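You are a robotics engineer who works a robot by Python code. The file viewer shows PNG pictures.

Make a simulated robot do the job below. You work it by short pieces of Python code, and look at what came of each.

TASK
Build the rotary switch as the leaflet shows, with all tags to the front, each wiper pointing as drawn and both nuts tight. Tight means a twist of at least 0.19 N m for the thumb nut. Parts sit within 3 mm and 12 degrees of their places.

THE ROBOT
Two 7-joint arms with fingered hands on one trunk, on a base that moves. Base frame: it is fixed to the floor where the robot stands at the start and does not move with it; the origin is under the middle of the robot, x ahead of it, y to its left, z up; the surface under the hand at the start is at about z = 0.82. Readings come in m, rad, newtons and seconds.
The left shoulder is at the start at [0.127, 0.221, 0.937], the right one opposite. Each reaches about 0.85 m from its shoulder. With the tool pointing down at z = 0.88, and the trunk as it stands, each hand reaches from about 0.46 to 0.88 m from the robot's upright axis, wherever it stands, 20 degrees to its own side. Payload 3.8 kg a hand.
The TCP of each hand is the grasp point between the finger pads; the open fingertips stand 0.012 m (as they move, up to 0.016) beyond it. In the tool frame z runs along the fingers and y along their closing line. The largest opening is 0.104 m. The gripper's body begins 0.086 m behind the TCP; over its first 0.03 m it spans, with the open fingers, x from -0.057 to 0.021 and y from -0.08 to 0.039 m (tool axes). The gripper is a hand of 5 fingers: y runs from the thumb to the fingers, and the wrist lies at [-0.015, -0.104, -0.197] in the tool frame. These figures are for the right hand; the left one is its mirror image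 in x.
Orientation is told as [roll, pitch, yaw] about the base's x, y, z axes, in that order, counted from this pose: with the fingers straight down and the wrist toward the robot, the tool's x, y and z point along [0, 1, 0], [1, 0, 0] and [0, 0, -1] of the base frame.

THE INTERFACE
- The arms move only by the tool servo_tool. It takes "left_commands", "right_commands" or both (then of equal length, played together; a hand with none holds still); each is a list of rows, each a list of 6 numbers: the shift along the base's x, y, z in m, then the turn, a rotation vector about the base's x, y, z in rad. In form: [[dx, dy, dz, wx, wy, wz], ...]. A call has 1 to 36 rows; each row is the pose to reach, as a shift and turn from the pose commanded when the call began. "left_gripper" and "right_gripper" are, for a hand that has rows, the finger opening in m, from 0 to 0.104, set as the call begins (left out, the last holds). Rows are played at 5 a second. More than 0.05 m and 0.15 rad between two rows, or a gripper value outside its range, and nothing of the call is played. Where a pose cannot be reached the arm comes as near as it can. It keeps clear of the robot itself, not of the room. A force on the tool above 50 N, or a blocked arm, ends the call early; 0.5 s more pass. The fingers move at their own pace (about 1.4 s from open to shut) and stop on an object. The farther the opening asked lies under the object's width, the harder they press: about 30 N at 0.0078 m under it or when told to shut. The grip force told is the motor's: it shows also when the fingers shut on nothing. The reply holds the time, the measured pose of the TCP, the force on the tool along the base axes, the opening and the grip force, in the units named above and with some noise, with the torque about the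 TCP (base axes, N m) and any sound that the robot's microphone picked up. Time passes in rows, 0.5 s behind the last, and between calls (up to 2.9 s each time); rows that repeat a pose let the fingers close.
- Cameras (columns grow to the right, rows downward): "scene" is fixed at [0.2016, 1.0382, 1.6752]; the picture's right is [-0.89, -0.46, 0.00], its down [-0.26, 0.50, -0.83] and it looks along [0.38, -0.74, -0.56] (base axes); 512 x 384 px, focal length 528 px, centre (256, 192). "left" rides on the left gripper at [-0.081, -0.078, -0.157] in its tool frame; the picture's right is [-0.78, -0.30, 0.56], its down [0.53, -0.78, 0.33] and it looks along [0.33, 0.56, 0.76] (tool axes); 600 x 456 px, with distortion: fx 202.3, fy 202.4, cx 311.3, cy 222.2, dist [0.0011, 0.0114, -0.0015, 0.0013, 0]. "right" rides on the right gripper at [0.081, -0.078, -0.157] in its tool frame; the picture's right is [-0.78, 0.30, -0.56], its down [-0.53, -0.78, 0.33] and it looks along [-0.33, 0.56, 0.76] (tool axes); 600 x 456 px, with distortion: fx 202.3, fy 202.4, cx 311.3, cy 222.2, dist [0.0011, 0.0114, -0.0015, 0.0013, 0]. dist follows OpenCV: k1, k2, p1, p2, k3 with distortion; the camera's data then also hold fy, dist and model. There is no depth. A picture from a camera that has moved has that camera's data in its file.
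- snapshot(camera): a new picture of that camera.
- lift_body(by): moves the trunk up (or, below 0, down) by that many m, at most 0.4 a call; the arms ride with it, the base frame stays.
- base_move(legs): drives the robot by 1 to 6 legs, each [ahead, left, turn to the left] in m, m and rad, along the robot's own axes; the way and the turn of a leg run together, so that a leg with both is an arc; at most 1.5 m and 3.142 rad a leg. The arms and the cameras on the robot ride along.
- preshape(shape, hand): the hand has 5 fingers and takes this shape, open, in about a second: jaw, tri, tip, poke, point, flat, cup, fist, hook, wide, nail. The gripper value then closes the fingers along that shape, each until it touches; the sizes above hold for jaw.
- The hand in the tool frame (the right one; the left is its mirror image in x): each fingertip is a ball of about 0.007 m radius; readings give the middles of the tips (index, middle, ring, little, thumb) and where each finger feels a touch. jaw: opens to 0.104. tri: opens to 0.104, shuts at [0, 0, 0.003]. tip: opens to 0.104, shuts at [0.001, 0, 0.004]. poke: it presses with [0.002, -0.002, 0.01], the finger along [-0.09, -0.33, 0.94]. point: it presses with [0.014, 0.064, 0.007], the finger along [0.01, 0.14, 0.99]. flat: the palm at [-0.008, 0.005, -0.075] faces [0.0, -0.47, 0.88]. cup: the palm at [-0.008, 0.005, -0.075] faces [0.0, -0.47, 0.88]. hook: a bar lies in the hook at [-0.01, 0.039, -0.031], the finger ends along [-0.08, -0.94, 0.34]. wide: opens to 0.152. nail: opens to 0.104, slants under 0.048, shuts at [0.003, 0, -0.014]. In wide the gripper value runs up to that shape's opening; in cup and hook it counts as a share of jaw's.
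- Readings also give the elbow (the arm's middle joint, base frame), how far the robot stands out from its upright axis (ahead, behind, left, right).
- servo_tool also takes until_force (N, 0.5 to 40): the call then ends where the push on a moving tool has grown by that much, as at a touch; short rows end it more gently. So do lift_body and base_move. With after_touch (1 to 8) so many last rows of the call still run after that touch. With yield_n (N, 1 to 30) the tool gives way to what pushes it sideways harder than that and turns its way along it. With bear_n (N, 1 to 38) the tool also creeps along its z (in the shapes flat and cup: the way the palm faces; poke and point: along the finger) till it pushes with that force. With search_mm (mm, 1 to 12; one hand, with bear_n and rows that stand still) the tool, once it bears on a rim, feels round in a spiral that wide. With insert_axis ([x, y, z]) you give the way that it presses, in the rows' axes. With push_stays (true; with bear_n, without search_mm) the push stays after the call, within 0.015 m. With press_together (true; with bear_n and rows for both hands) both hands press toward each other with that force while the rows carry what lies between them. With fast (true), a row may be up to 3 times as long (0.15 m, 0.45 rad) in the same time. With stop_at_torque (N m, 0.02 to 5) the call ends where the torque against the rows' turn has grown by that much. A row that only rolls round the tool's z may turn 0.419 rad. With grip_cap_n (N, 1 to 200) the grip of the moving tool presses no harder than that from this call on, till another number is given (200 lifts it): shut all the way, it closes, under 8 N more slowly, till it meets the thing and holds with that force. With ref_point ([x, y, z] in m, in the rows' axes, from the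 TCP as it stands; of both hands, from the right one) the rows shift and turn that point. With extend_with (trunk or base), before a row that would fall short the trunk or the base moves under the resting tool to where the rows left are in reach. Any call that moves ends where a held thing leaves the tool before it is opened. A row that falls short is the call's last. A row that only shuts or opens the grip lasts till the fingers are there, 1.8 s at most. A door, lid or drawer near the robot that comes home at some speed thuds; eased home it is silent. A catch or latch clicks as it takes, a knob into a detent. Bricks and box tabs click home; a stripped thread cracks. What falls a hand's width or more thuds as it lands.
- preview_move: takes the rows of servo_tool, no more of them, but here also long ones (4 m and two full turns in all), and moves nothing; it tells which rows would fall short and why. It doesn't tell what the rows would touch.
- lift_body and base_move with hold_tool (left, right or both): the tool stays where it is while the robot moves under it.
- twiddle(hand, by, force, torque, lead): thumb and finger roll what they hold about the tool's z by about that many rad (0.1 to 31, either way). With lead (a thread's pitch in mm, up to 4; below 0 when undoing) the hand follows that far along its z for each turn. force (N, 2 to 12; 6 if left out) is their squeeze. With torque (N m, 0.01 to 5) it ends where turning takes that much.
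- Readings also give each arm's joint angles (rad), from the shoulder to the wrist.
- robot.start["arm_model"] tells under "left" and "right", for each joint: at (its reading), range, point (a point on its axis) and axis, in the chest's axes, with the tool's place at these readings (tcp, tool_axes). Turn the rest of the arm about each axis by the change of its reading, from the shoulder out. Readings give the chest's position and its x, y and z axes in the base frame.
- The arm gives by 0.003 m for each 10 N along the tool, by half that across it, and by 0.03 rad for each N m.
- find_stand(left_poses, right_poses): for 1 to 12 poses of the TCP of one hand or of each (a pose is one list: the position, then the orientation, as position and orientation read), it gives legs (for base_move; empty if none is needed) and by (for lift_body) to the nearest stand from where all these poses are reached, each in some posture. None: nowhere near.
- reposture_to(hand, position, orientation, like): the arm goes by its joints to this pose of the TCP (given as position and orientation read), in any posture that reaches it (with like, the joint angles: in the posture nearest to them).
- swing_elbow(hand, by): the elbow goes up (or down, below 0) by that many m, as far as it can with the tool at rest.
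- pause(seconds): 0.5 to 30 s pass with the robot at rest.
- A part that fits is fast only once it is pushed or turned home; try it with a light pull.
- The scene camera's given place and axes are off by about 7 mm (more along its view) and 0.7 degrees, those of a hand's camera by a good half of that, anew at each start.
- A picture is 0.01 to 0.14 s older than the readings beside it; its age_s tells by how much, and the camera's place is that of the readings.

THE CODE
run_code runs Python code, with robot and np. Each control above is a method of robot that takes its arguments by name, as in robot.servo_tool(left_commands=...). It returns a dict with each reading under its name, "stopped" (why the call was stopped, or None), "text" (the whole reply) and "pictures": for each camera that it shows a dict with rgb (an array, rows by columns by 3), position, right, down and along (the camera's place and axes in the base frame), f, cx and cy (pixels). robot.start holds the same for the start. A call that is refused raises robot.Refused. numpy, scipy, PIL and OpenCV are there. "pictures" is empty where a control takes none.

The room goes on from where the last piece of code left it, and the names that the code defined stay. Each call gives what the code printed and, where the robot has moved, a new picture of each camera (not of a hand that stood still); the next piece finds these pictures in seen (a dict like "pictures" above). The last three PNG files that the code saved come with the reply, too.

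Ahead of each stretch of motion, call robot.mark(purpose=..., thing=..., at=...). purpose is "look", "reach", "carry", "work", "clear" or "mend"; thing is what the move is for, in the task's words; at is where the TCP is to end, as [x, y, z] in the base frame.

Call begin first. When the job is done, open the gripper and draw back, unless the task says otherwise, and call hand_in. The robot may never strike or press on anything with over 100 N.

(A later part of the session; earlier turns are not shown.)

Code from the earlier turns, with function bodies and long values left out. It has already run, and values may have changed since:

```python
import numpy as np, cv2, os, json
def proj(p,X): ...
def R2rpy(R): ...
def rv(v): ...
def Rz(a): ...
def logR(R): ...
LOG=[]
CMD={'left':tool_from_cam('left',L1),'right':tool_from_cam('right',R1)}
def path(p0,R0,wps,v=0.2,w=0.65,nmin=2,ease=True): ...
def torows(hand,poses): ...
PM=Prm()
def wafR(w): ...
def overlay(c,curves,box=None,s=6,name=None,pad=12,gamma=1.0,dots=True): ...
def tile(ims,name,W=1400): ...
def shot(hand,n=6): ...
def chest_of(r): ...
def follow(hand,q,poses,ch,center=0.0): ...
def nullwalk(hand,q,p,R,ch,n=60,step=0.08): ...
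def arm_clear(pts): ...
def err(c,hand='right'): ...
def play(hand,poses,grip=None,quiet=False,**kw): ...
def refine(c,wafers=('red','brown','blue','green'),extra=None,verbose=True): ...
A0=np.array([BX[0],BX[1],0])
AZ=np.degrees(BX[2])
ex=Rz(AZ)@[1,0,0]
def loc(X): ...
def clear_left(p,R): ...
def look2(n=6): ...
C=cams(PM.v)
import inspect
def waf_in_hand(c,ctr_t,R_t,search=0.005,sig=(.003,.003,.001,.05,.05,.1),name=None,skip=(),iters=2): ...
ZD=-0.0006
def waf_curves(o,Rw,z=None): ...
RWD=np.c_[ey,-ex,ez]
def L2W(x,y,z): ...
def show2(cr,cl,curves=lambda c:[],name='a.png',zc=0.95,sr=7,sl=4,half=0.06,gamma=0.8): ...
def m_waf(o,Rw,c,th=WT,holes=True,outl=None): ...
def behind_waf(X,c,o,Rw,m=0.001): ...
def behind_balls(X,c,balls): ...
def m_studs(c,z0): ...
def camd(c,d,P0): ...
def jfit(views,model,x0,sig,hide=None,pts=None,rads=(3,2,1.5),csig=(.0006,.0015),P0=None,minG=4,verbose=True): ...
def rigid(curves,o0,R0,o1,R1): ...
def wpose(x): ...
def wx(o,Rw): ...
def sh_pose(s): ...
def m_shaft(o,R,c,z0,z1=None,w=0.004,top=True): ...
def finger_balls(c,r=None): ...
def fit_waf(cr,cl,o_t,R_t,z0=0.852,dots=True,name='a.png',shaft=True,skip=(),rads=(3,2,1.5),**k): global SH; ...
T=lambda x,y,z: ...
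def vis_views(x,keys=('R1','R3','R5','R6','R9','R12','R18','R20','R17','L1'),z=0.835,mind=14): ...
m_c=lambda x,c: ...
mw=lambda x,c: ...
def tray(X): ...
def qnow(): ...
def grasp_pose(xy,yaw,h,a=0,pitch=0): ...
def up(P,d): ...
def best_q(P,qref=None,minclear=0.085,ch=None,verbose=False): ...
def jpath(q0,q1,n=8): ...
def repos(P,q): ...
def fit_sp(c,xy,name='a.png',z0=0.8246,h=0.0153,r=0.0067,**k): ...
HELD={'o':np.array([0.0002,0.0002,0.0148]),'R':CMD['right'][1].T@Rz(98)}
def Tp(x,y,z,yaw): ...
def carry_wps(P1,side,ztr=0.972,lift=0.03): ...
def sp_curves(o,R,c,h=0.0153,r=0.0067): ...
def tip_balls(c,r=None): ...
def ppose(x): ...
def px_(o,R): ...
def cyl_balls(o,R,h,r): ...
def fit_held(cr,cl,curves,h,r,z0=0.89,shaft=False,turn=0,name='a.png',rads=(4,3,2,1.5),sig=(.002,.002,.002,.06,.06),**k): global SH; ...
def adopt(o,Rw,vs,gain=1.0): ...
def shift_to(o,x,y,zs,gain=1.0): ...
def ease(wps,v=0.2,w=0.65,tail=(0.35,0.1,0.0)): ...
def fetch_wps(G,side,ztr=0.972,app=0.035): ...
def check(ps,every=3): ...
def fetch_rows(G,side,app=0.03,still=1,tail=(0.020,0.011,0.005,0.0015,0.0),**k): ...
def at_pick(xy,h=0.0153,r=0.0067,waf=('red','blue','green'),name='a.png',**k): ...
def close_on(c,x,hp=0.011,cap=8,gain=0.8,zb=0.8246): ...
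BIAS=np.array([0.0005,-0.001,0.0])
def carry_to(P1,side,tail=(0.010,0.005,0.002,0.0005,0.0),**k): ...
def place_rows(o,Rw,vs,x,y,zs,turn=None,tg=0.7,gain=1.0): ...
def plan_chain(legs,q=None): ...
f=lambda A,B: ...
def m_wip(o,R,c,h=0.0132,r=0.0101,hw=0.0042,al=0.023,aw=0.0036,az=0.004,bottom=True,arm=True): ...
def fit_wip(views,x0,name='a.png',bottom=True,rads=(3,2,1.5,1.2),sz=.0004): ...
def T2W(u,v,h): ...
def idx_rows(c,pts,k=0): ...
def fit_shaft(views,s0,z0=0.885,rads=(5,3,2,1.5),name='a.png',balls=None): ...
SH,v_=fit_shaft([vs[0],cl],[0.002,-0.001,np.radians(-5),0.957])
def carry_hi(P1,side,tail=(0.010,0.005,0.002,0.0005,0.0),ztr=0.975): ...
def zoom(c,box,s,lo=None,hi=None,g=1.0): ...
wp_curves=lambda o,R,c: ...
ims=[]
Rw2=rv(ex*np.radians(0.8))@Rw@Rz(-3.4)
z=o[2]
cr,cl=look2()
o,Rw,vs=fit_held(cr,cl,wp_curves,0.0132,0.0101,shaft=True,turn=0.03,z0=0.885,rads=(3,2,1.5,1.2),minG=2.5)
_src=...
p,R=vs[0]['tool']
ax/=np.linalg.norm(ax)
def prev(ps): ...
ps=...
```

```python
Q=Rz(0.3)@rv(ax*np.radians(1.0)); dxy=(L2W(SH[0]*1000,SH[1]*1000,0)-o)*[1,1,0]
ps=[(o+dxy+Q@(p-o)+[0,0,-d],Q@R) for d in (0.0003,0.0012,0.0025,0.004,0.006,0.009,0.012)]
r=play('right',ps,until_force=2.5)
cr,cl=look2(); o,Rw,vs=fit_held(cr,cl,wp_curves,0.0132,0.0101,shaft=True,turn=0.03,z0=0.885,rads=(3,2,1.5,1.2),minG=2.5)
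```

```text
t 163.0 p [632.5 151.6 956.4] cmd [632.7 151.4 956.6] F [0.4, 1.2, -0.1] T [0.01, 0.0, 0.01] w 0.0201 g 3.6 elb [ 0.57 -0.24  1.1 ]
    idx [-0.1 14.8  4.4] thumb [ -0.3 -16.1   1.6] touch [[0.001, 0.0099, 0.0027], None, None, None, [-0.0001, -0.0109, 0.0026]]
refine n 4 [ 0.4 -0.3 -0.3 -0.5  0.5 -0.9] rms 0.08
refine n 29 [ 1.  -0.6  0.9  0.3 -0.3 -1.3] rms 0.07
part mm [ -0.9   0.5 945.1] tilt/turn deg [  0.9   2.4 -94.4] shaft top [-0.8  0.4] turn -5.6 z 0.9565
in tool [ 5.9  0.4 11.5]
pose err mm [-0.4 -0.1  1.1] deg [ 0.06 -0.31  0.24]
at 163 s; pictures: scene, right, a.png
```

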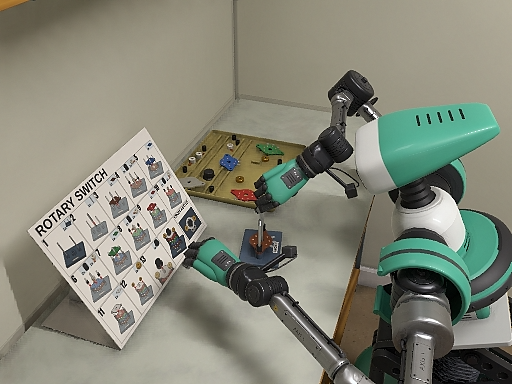

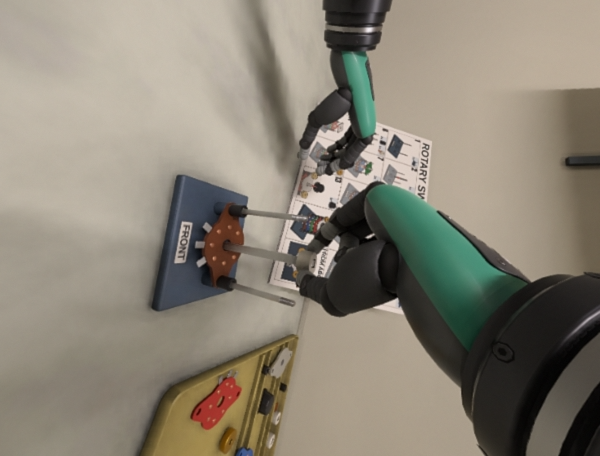

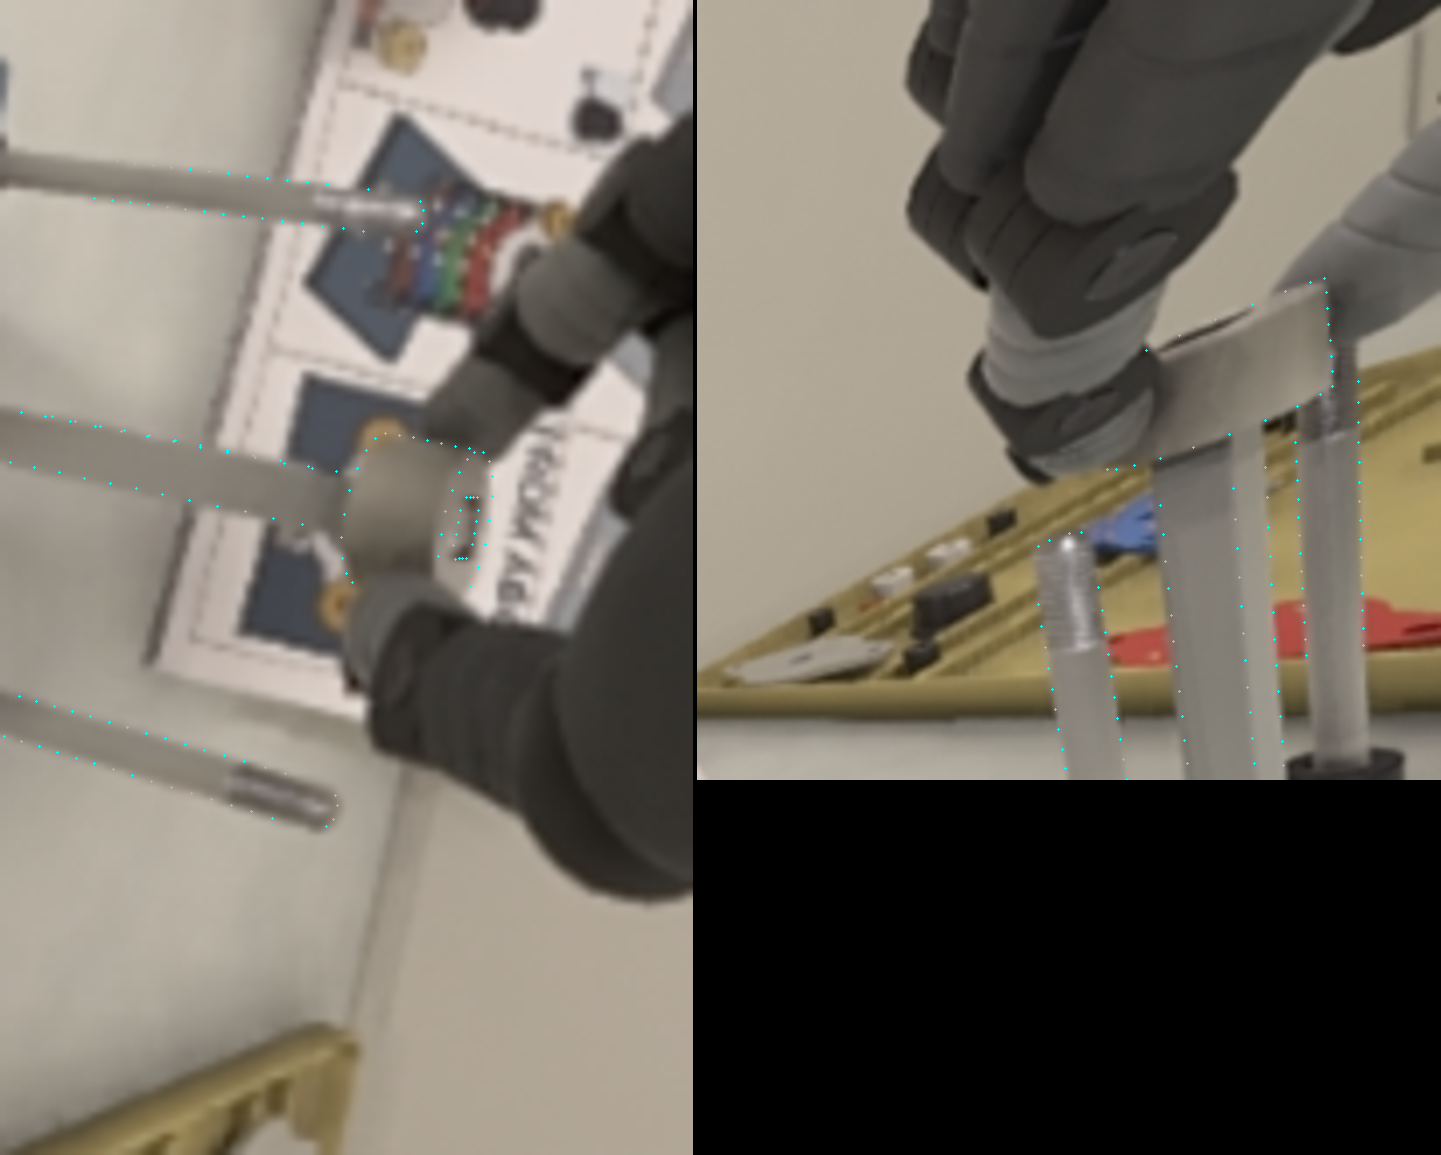

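```python
p,R=CMD['right']; oc=o+(p-vs[0]['tool'][0])
robot.mark(purpose='work',thing='wiper',at=(p-[0,0,0.002]).round(4).tolist())
ps=[(oc+Rz(a)@(p-oc)+[0,0,-d],Rz(a)@R) for a,d in ((3,0.001),(6.5,0.002))]
r=play('right',ps)
cr,cl=look2(); o,Rw,vs=fit_held(cr,cl,wp_curves,0.0132,0.0101,shaft=True,turn=0.03,z0=0.885,rads=(3,2,1.5,1.2),minG=2.5)
B=PM.v['blue']; yb=np.degrees(B[3])+90-180-48; print(B,yb)
G=grasp_pose(B[:2],yb,0.0100-0.0006); ps=fetch_rows(up(G,0.012),0,app=0.025,tail=(0.014,0.006,0.002,0.0),ztr=0.976); check(ps)
print(np.array([np.r_[x[0],np.degrees(R2rpy(x[1]))] for x in ps]).round(3))
```

```text
t 163.9 p [631.1 151.5 954. ] cmd [632.7 151.1 954.6] F [1.1, -0.6, -0.6] T [0.01, 0.01, 0.01] w 0.0201 g 3.5 elb [ 0.57 -0.26  1.09]
    idx [-0.1 14.8  4.4] thumb [ -0.3 -16.1   1.6] touch [[-0.0002, 0.0105, 0.0041], None, None, None, [0.0003, -0.0108, 0.0032]]
refine: no landmarks
refine n 29 [ 1.3 -0.8  0.8  0.2 -0.1 -1.5] rms 0.07
part mm [ -1.2   0.4 942.2] tilt/turn deg [  0.2   1.5 -87.9] shaft top [-1.2  0.3] turn -5.4 z 0.9565
in tool [ 5.8  0.2 12. ]
pose err mm [-1.1  0.1  0.5] deg [-0.07 -0.42  0.48]
[ 0.899  -0.154   0.8367  2.2217  0.0003 -0.0005] -10.70703418340824
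rows 23 min clear 0.092 min margin 0.32 max err 0.0001 end q [ 2.37  0.91 -1.72  1.57  1.24 -1.36  1.05] elbow [ 0.56 -0.37  1.  ]
every row is in reach
[[  0.633   0.151   0.955 -40.622   1.631  84.198]
 [  0.633   0.151   0.971 -40.622   1.631  84.198]
 [  0.643   0.139   0.988 -39.923   0.838  82.099]
 [  0.656   0.124   0.989 -37.659  -1.378  75.754]
 [  0.665   0.114   0.989 -35.082  -3.383  69.119]
 [  0.671   0.107   0.989 -32.283  -5.074  62.384]
 [  0.679   0.098   0.989 -29.296  -6.424  55.557]
 [  0.69    0.085   0.989 -26.162  -7.409  48.651]
 [  0.705   0.068   0.985 -22.925  -8.011  41.688]
 [  0.722   0.048   0.979 -19.634  -8.219  34.695]
 [  0.742   0.026   0.97  -16.343  -8.029  27.702]
 [  0.763   0.002   0.959 -13.103  -7.444  20.738]
 [  0.785  -0.023   0.948  -9.963  -6.475  13.829]
 [  0.807  -0.049   0.935  -6.969  -5.14    6.998]
 [  0.829  -0.074   0.922  -4.161  -3.463   0.259]
 [  0.851  -0.1     0.909  -2.479  -2.224  -3.999]
 [  0.875  -0.127   0.893  -1.207  -1.148  -7.366]
 [  0.892  -0.146   0.88   -0.355  -0.352  -9.707]
 [  0.899  -0.155   0.875   0.      0.    -10.707]
 [  0.899  -0.155   0.864   0.      0.    -10.707]
 [  0.899  -0.155   0.856   0.      0.    -10.707]
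 [  0.899  -0.155   0.852   0.      0.    -10.707]
 [  0.899  -0.155   0.85    0.      0.    -10.707]]
at 164 s; pictures: scene, right, a.png
```

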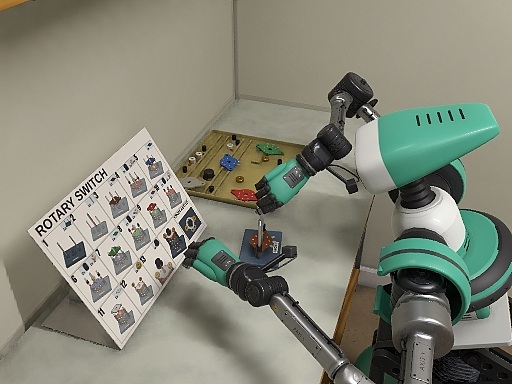

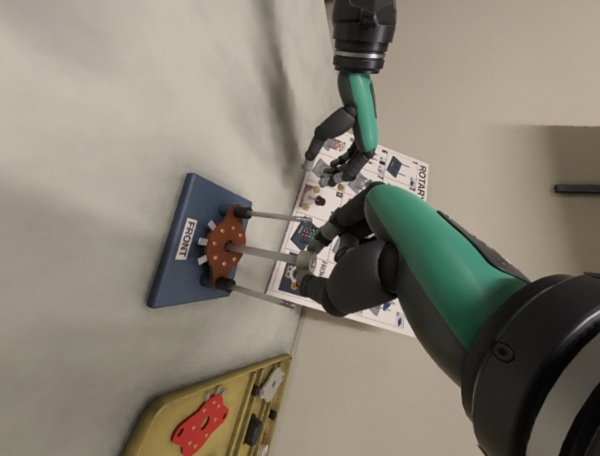

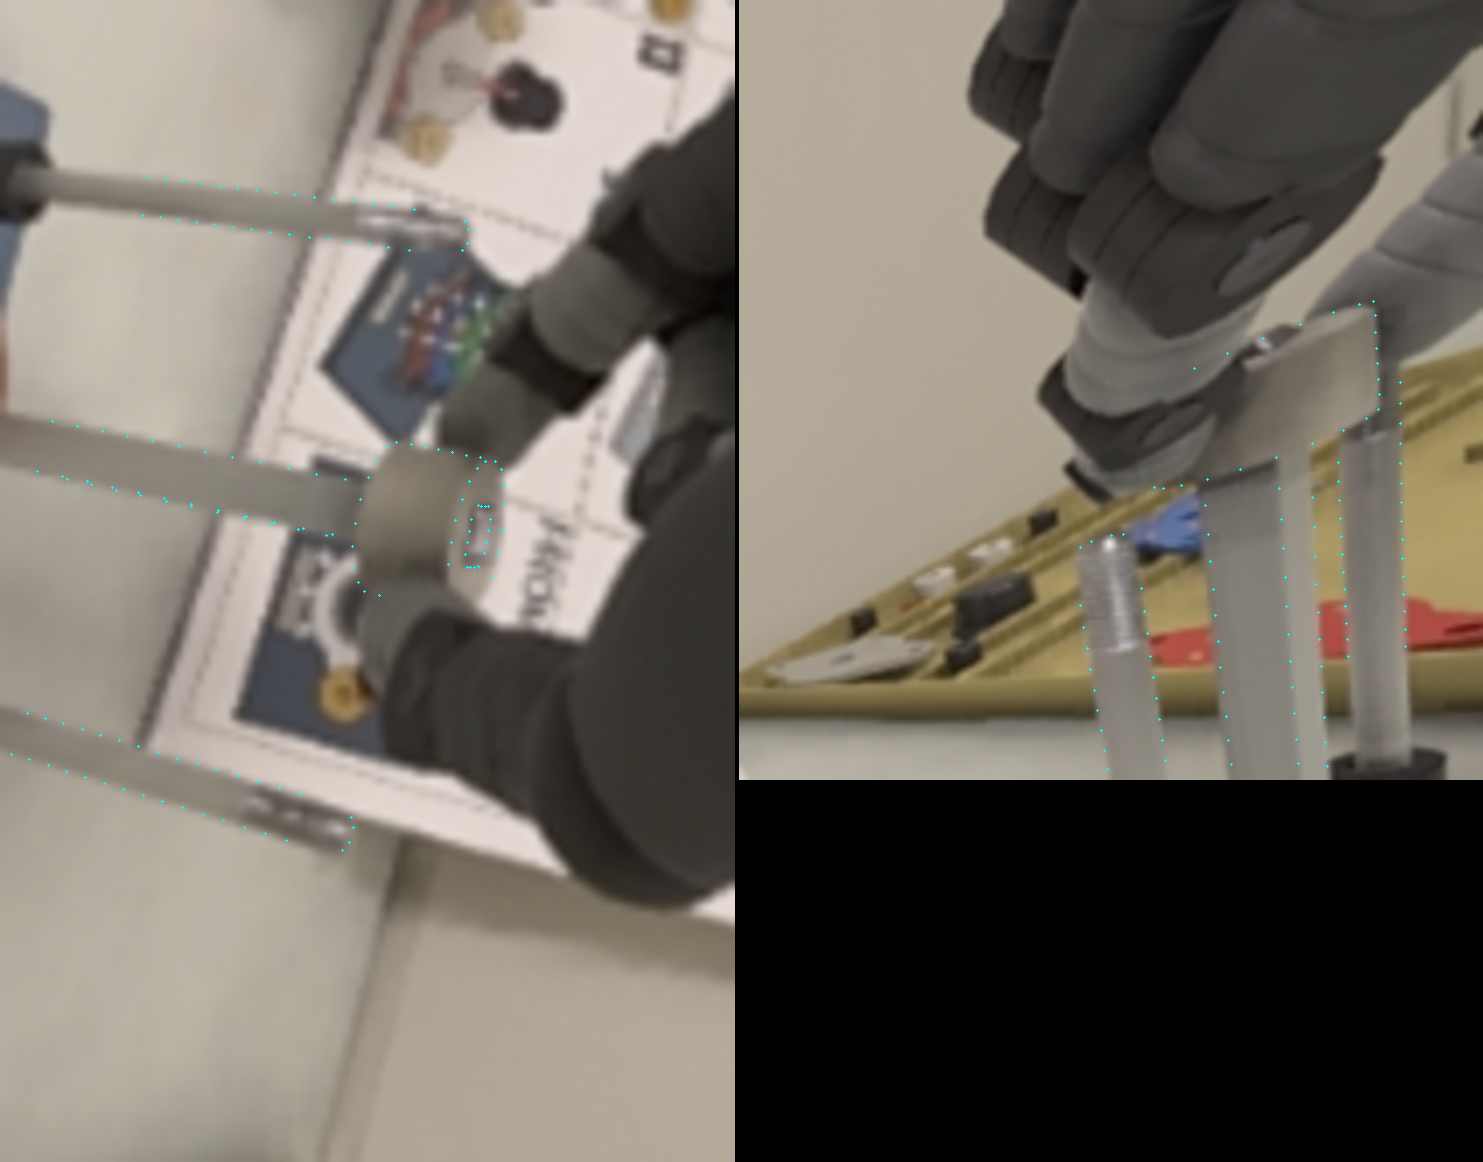

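```python
robot.mark(purpose='clear',thing='wiper',at=ps[1][0].round(4).tolist())
r=play('right',[CMD['right'],up(CMD['right'],0.006),up(CMD['right'],0.018)],grip=0.068)
cr,cl=look2(); show2(cr,cl,zc=0.885,name='a.png')
```

```text
t 166.4 p [632.1 150.8 971.9] cmd [632.7 151.1 972.6] F [-0.3, -0.5, 0.3] T [-0.01, 0.03, 0.01] w 0.0652 g 0.0 elb [ 0.57 -0.26  1.09]
    idx [-0.2 39.9  3.9] thumb [ -0.3 -41.5   3.1] touch None
refine n 5 [-0.3 -0.1 -1.2 -0.4  1.  -0.1] rms 0.06
refine n 29 [ 1.1 -0.5  1.1  0.3 -0.4 -1.3] rms 0.06
at 166 s; pictures: scene, right, a.png
```

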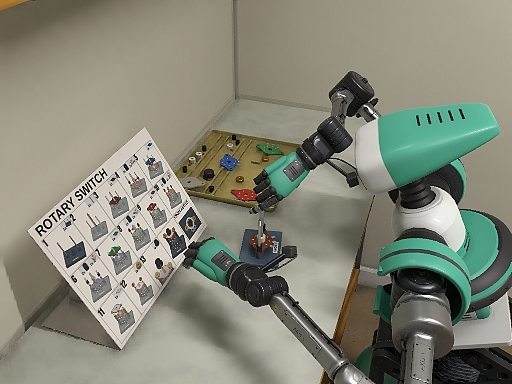

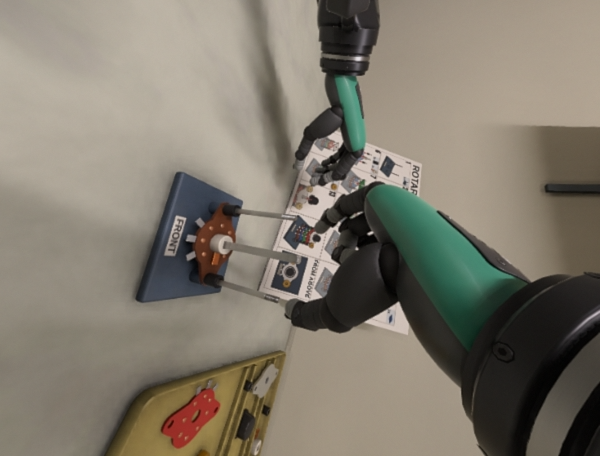

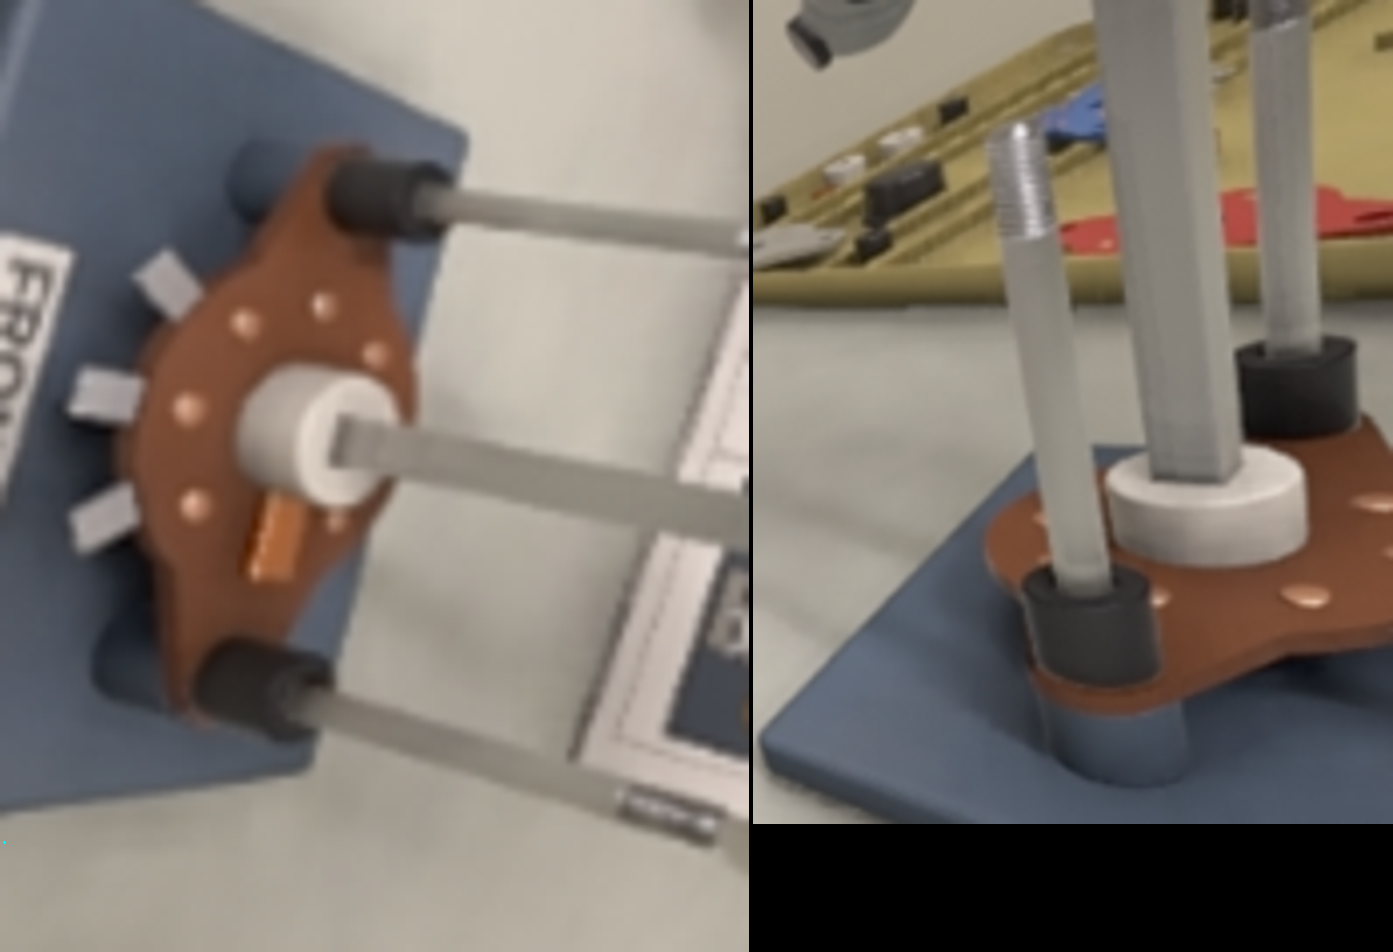

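```python
SH,v_=fit_shaft([cr,cl],SH,z0=0.875,rads=(3,2,1.5),name=None)
ims=[]; xw=fit_wip(v_,np.r_[A0[:2],0.851,np.radians(AZ-90)],ims,sz=0.002); print('local turn',np.degrees(xw[3])-AZ,loc(xw[:3])); tile(ims,'b.png',W=1700)
G=grasp_pose(B[:2],yb,0.0100-0.0006); H=up(G,0.014)
ps=fetch_rows(H,0,app=0.025,tail=(0.014,0.006,0.002,0.0),ztr=0.976,still=0); check(ps)
robot.mark(purpose='reach',thing='blue wafer',at=G[0].round(4).tolist())
r=play('right',ps)
c=shot('right',8); err(c); cr=refine(c,('red','blue','green')); err(cr)
p,R=cr['tool']; Rb=wafR(B); overlay(cr,waf_curves(B[:3],Rb),s=8,pad=22,gamma=0.8,name='a.png')
print('wafer centre in tool',(R.T@(B[:3]-[0,0,0.0021]-p)*1000).round(1))
```

```text
shaft top [0.3 0.2] turn -6.9 z 0.957
wiper [636.7 150.9 851.6] -65.0
local turn -85.61741510188465 [  0.3   0.1 851.6]
rows 22 min clear 0.092 min margin 0.31 max err 0.0001 end q [ 2.39  0.91 -1.74  1.57  1.25 -1.36  1.05] elbow [ 0.56 -0.37  1.  ]
every row is in reach
t 171.0 p [ 900.8 -153.3  852.5] cmd [ 899.2 -154.6  851.9] F [-0.2, -0.9, -0.6] T [0.0, 0.0, 0.01] w 0.0652 g 0.0 elb [ 0.56 -0.37  1.  ]
    idx [-0.2 39.9  3.9] thumb [ -0.3 -41.5   3.1] touch None
pose err mm [0.  0.9 1.7] deg [-0.48  0.03  0.14]
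refine n 16 [ 0.7 -0.8 -0.7  0.   0.1  0.2] rms 0.26
pose err mm [0.7 0.2 1. ] deg [-0.48  0.03  0.15]
wafer centre in tool [ 0.5 -1.  18.3]
at 171 s; pictures: scene, right, b.png, a.png
```

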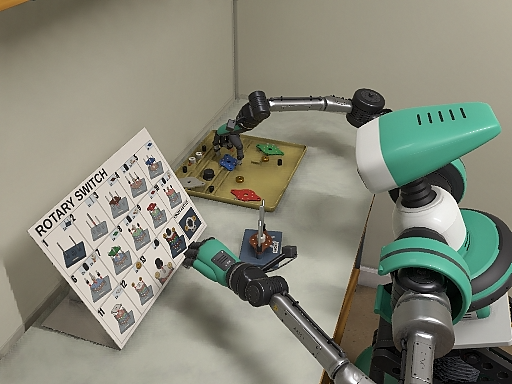

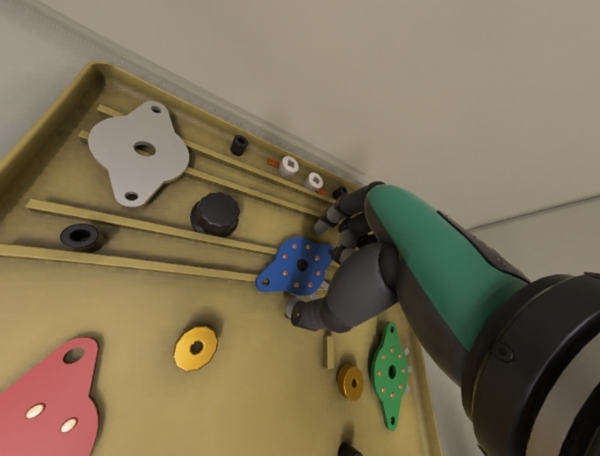

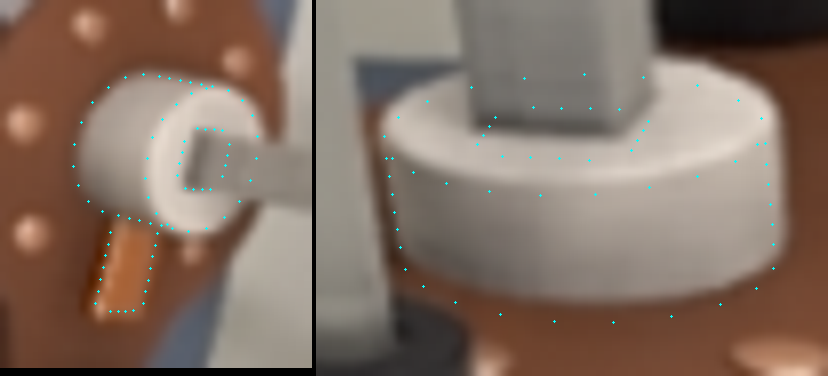

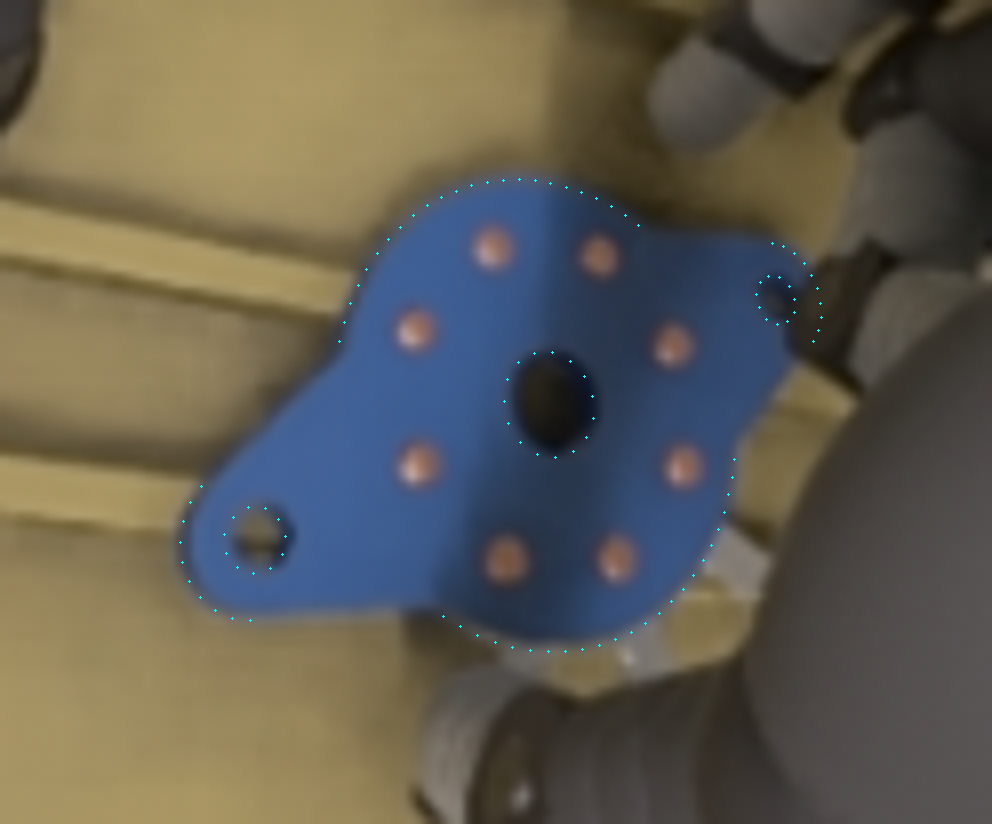

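```python
p,R=CMD['right']; d=cr['tool'][1]@np.array([0.0003,-0.0002,0.0148]); d[2]=-0.0148
ps=[(p+d*k,R) for k in (0.35,0.7,0.92,1.0)]
r=play('right',ps,until_force=2.0)
c=shot('right',6); cr=refine(c,('red','blue','green')); err(cr); p,R=cr['tool']
print('wafer centre in tool',(R.T@(B[:3]-[0,0,0.0021]-p)*1000).round(1))
```

```text
t 172.3 p [ 900.  -155.7  836.9] cmd [ 899.1 -154.4  837.1] F [0.7, -0.1, -0.2] T [0.02, -0.01, 0.02] w 0.0652 g 0.0 elb [ 0.56 -0.37  0.99]
    idx [-0.2 39.9  3.9] thumb [ -0.3 -41.5   3.1] touch None
refine n 16 [ 0.2  0.3 -1.  -0.4  0.6  0.5] rms 0.31
pose err mm [ 1.1 -0.7  0.5] deg [-0.53  0.02  0.09]
wafer centre in tool [ 0.9 -1.3  3. ]
at 172 s; pictures: scene, right
```

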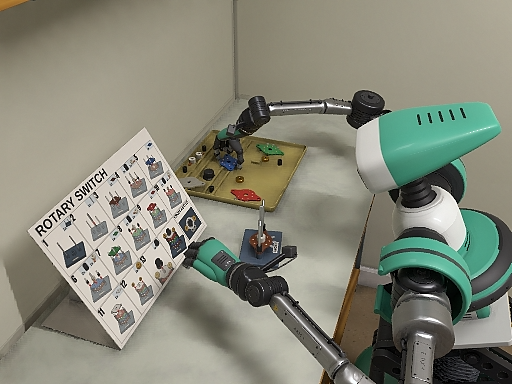

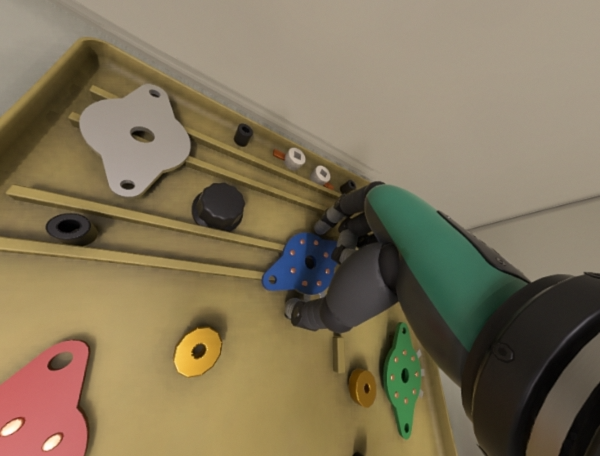

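```python
C['R22']=cr
r=play('right',[CMD['right']],grip=0.0,grip_cap_n=8)
t=r['right_touch']; P=CMD['right']
if t and t[0] is not None and t[4] is not None:
    robot.mark(purpose='carry',thing='blue wafer',at=up(P,0.024)[0].round(4).tolist())
    r=play('right',[up(P,d) for d in (0.004,0.012,0.024)])
c=shot('right',8); cr=refine(c,('red','green')); err(cr)
W_o,W_R=waf_in_hand(cr,[0.0008,-0.001,0.001],P[1].T@wafR(B),name='a.png')
```

```text
t 173.4 p [ 900.  -155.3  837.1] cmd [ 899.1 -154.4  837.1] F [0.19, -0.04, 0.07] T [-0.02, 0.03, -0.01] w 0.0506 g 8.1 elb [ 0.56 -0.37  0.99]
    idx [-0.7 32.3  4.1] thumb [ -0.2 -33.8   2.8] touch [[0.0011, 0.0271, 0.0044], None, None, None, [-0.0015, -0.0272, 0.0022]]
t 174.5 p [ 899.6 -153.8  859.2] cmd [ 899.1 -154.4  861.1] F [0.3, 0.1, 0.6] T [-0.02, 0.02, 0.01] w 0.0492 g 7.9 elb [ 0.55 -0.37  1.  ]
    idx [ 0.3 30.9  3.9] thumb [  0.3 -32.8   3.5] touch [[0.0008, 0.0266, 0.0036], None, None, None, [-0.0004, -0.0275, 0.0033]]
refine n 8 [-0.8 -0.1  0.3 -0.2  0.4 -0.5] rms 0.07
pose err mm [ 0.2  0.5 -0.9] deg [-0.48  0.04  0.09]
dots [0, 1, 2, 3, 4, 5, 6, 7] ctr [-0.2 -0.7  2. ] drot deg [1.1 1.6 3.3] sd [0.3 0.3 0.6] [0.6 0.6 0.3] res [[0.24, -0.23], [-0.65, 0.64], [-0.02, 0.1], [0.46, -0.11], [-0.07, -0.23], [-0.38, 0.18], [0.14, -0.03], [0.04, -0.03]]
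at 175 s; pictures: scene, right, a.png
```

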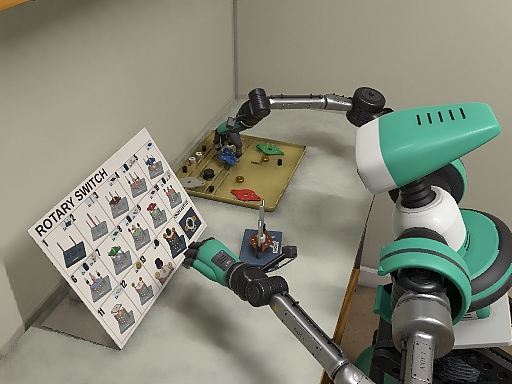

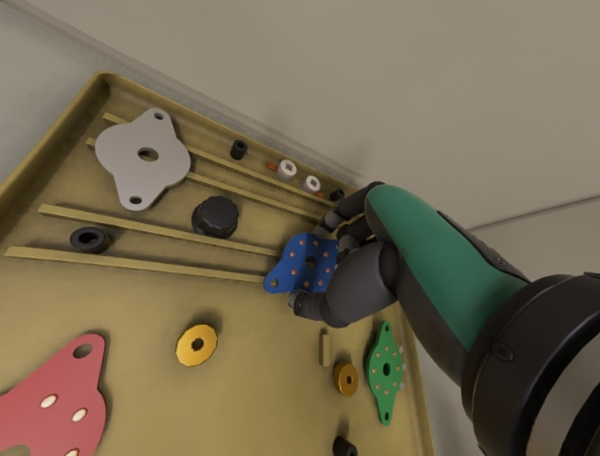

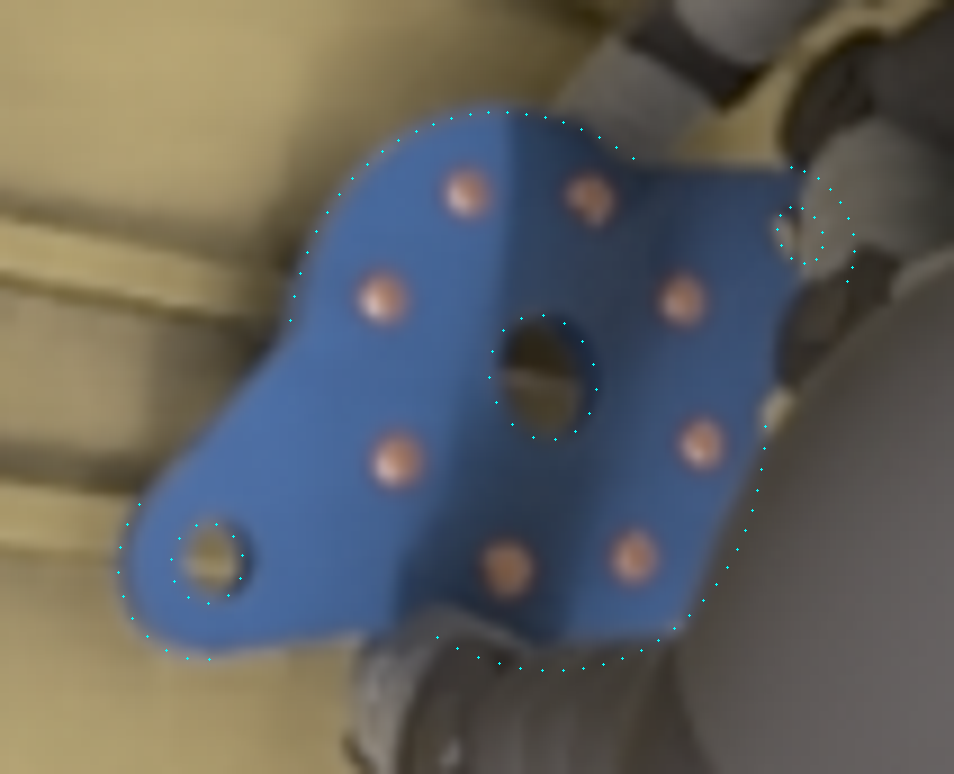

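```python
Wt_o=W_o+W_R[:,2]*ZD; Wt_R=W_R
def waf_carry(P1,ztr=0.014):
    P1=(P1[0]-BIAS,P1[1]); p,R=CMD['right']; p1,R1=P1; w=logR(R1@R.T); zt=p1[2]+ztr
    d=(p1-p)[:2]; L=np.linalg.norm(d); e=d/L; f=lambda s,z,k:(np.r_[p[:2]+e*s,z],rv(w*k)@R); s2=L-0.115
    return [f(0.25*s2,0.5*(p[2]+zt),0.2),f(s2,zt,0.8),f(L-0.012,zt,1.0),up(P1,ztr-0.002)],[up(P1,d) for d in (0.007,0.003,0.001,0.0)]
P1=T(SH[0]*1000,SH[1]*1000,SH[3]+0.003+0.0045); print(np.degrees(R2rpy(P1[1])),clear_left(*P1))
wps,tl=waf_carry(P1); ps=path(*CMD['right'],wps,v=0.18,w=0.6)+tl; check(ps)
print(prev(ps+[T(0,0,0.93)]))
```

```text
[  1.8745   0.4291 -30.6694] 0.099
rows 19 min clear 0.096 min margin 0.00 max err 0.0001 end q [ 2.68  0.05 -1.54  1.51  1.68 -1.99  2.08] elbow [ 0.55 -0.14  1.12]
every row is in reach
every row is in reach
at 175 s; pictures: scene
```

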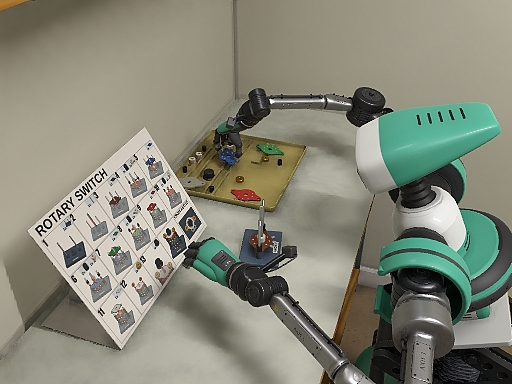

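```python
for qq,pts in nullwalk('right',np.array([2.68,0.05,-1.54,1.51,1.68,-1.99,2.08]),*P1,chest_of(LOG[-1]))[::2]: print(qq.round(2),pts[3].round(3),round(arm_clear(pts),3))
print(qnow())
o_=follow('right',qnow(),ps,chest_of(LOG[-1]))
for x in o_: print(x[0].round(2))
```

```text
[ 2.72  0.05 -1.58  1.51  1.72 -1.96  2.08] [ 0.544 -0.142  1.125] 0.113
[ 2.8   0.04 -1.67  1.51  1.8  -1.88  2.06] [ 0.53  -0.144  1.141] 0.113
[ 2.89  0.03 -1.75  1.51  1.88 -1.81  2.04] [ 0.513 -0.143  1.155] 0.113
[ 2.97  0.02 -1.83  1.51  1.96 -1.74  2.01] [ 0.496 -0.142  1.168] 0.113
[ 2.375  0.897 -1.717  1.559  1.243 -1.381  1.035]
[ 2.39  0.89 -1.71  1.57  1.25 -1.41  1.05]
[ 2.42  0.87 -1.69  1.59  1.27 -1.46  1.1 ]
[ 2.46  0.83 -1.67  1.61  1.29 -1.54  1.16]
[ 2.49  0.79 -1.66  1.63  1.31 -1.6   1.23]
[ 2.52  0.74 -1.64  1.65  1.34 -1.67  1.32]
[ 2.54  0.68 -1.62  1.67  1.37 -1.73  1.4 ]
[ 2.57  0.61 -1.61  1.67  1.4  -1.79  1.49]
[ 2.59  0.54 -1.59  1.66  1.44 -1.84  1.58]
[ 2.61  0.46 -1.57  1.65  1.48 -1.89  1.67]
[ 2.62  0.38 -1.55  1.63  1.51 -1.93  1.76]
[ 2.63  0.3  -1.54  1.6   1.55 -1.97  1.85]
[ 2.64  0.22 -1.52  1.57  1.58 -1.99  1.93]
[ 2.67  0.13 -1.52  1.53  1.63 -2.01  2.  ]
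[ 2.69  0.06 -1.53  1.49  1.67 -2.01  2.04]
[ 2.7   0.04 -1.53  1.48  1.68 -2.01  2.06]
[ 2.69  0.04 -1.54  1.49  1.68 -2.    2.07]
[ 2.69  0.04 -1.54  1.5   1.68 -2.    2.07]
[ 2.68  0.04 -1.54  1.51  1.68 -1.99  2.08]
[ 2.68  0.05 -1.54  1.51  1.68 -1.99  2.08]
at 175 s; pictures: none, as the robot has not moved
```

```python
robot.mark(purpose='carry',thing='blue wafer',at=P1[0].round(4).tolist())
r=play('right',ps); print(qnow())
cr,cl=look2()
_fb=finger_balls
finger_balls=lambda c,r=None:tip_balls(c,r)+[(c['tool'][0]+c['tool'][1]@np.array(t),.0135) for t in ((0,-.046,-.035),(0,-.04,-.05),(0,-.033,-.065))]
o,Rw,vs=fit_waf(cr,cl,Wt_o,Wt_R,z0=0.875); err(vs[0])
```

```text
t 178.6 p [637.9 150.6 967.5] cmd [636.9 151.7 967.2] F [-0.7, 0.0, -0.6] T [0.01, 0.02, -0.01] w 0.0492 g 8.1 elb [ 0.55 -0.14  1.12]
    idx [ 0.3 30.9  3.9] thumb [  0.3 -32.8   3.5] touch [[0.001, 0.0275, 0.0035], None, None, None, [0.0004, -0.0282, 0.0038]]
[ 2.707  0.04  -1.56   1.499  1.698 -1.979  2.065]
refine n 9 [-0.4  0.5  0.4 -0.  -0.2  0.7] rms 0.1
refine n 29 [ 1.1 -0.6  0.9  0.2 -0.2 -1.3] rms 0.07
x [  0.2   0.5 966.4  17.5 -40.9   9.6  -2.3   8.5 -78.2 958. ] +- [ 0.1  0.2  0.1  2.   3.4  2.6  0.5  1.6 13.9  0.2] cam [[-0.2, -0.1, 0.1, -0.4, -1.1, -0.2], [0.4, -0.3, 0.0, 0.9, -0.1, -1.8]]
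wafer mm [  0.2   0.5 966.4] tilt/turn deg [ 1.  -2.3  0.6] shaft top [-2.3  8.5] turn -4.5 z 0.958
  ear 1 [ -0.   40.6 964.1]
  ear -1 [  0.8 -39.4 962.8]
pose err mm [-0.  -0.2  2.4] deg [-0.4   0.09  0.37]
at 179 s; pictures: scene, right, a.png
```

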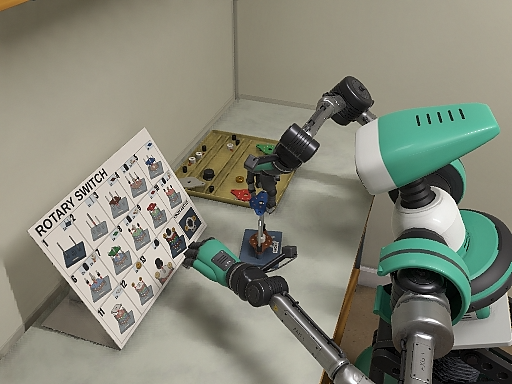

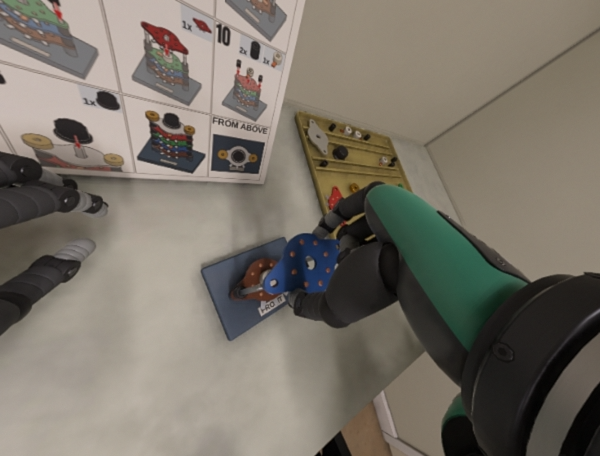

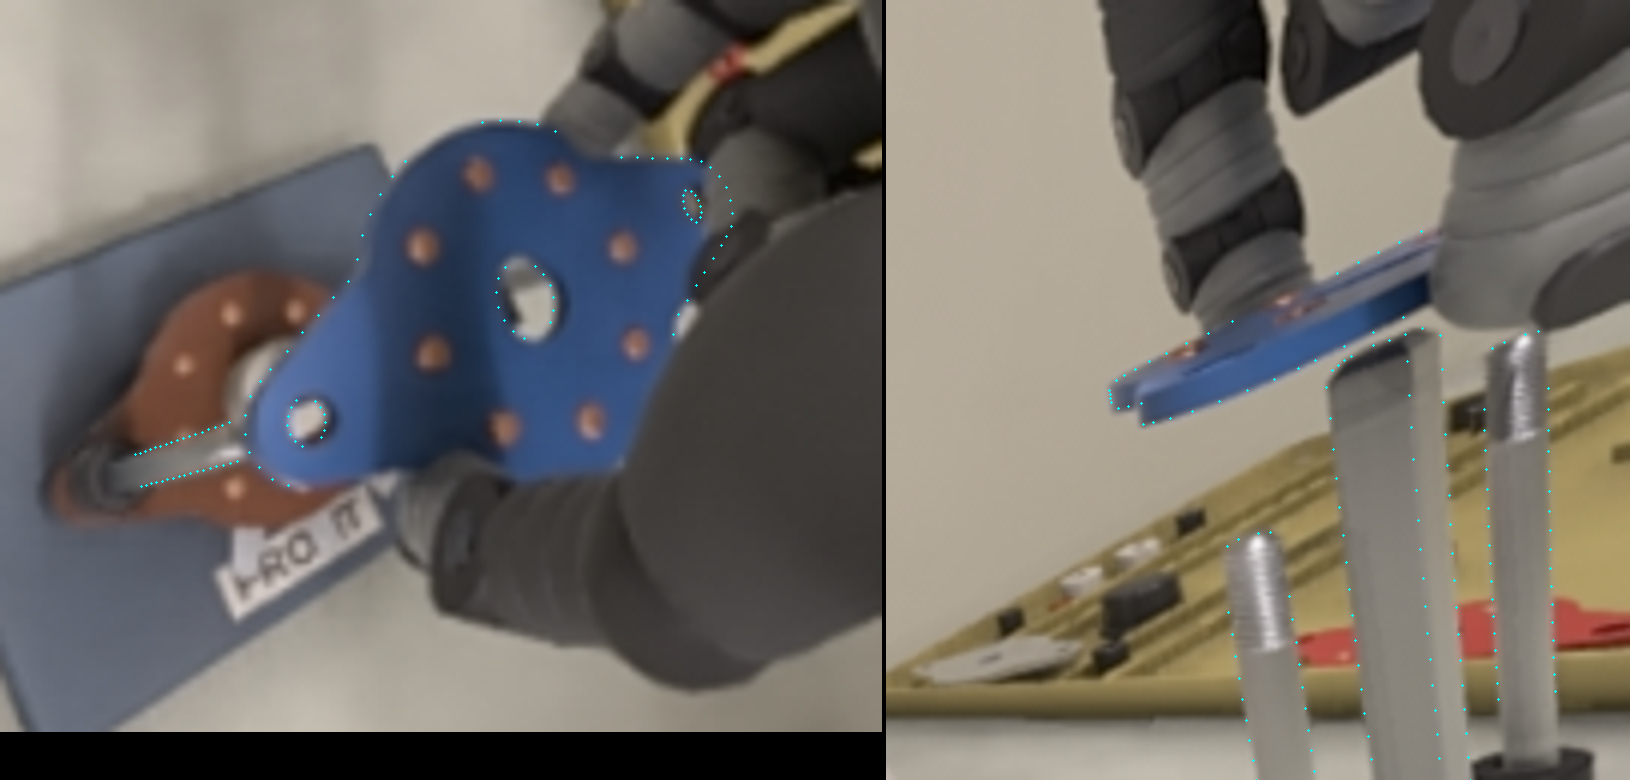

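```python
SH=np.array([0.0003,0.0002,np.radians(-6.5),0.9567])
def waf_rows(o,Rw,vs,pts,tg=1.0):
    p,R=CMD['right']; pv=vs[0]['tool'][0]; Q=RWD@Rw.T; w=logR(Q); Q=rv(w*[tg,tg,1]); off=Q@(pv-o)+(p-pv)
    return [(L2W(*q)+off,Q@R) for q in pts]
def waf_adopt(o,Rw,vs):
    global Wt_o,Wt_R
    p,R=vs[0]['tool']; Wt_o=R.T@(o-p); Wt_R=R.T@Rw
waf_adopt(o,Rw,vs)
ps=waf_rows(o,Rw,vs,[(0.3,0.2,z) for z in (0.964,0.961,0.958)]+[(0.1,0.1,0.955),(0,0,0.9525),(0,0,0.9513),(0,0,0.951)])
robot.mark(purpose='carry',thing='blue wafer',at=ps[-1][0].round(4).tolist())
r=play('right',ps,until_force=2.5)
cr,cl=look2(); o,Rw,vs=fit_waf(cr,cl,Wt_o,Wt_R,z0=0.875,shaft=False); err(vs[0])
```

```text
t 180.3 p [637.  151.9 952.5] cmd [636.9 151.2 951.7] F [0.8, -0.1, -0.4] T [0.02, 0.01, 0.03] w 0.0492 g 7.8 elb [ 0.55 -0.13  1.11]
    idx [ 0.3 30.9  3.9] thumb [  0.3 -32.8   3.5] touch [[0.0009, 0.0272, 0.0045], None, None, None, [-0.0003, -0.0281, 0.0031]]
refine n 8 [ 0.2  0.4  0.1  0.4 -0.2  0.1] rms 0.16
refine n 29 [ 1.1 -0.5  0.9  0.2 -0.3 -1.3] rms 0.06
x [   0.2    0.8  950.    -2.1    0.8   -6.6    0.3    0.2 -113.4  956.7] +- [0.1 0.2 0.4 2.9 4.5 2.8 0.  0.  0.  0. ] cam [[0.5, -0.3, -0.0, -0.1, -0.3, -0.2], [0.0, 0.2, 0.0, -0.2, 0.4, -0.5]]
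wafer mm [  0.2   0.8 950. ] tilt/turn deg [-0.1  0.  -0.4] shaft top [0.3 0.2] turn -6.5 z 0.9567
  ear 1 [  0.5  40.8 946.9]
  ear -1 [ -0.  -39.2 947.1]
pose err mm [-0.1  0.8  1.6] deg [-0.22  0.09  0.05]
at 180 s; pictures: scene, right, a.png
```

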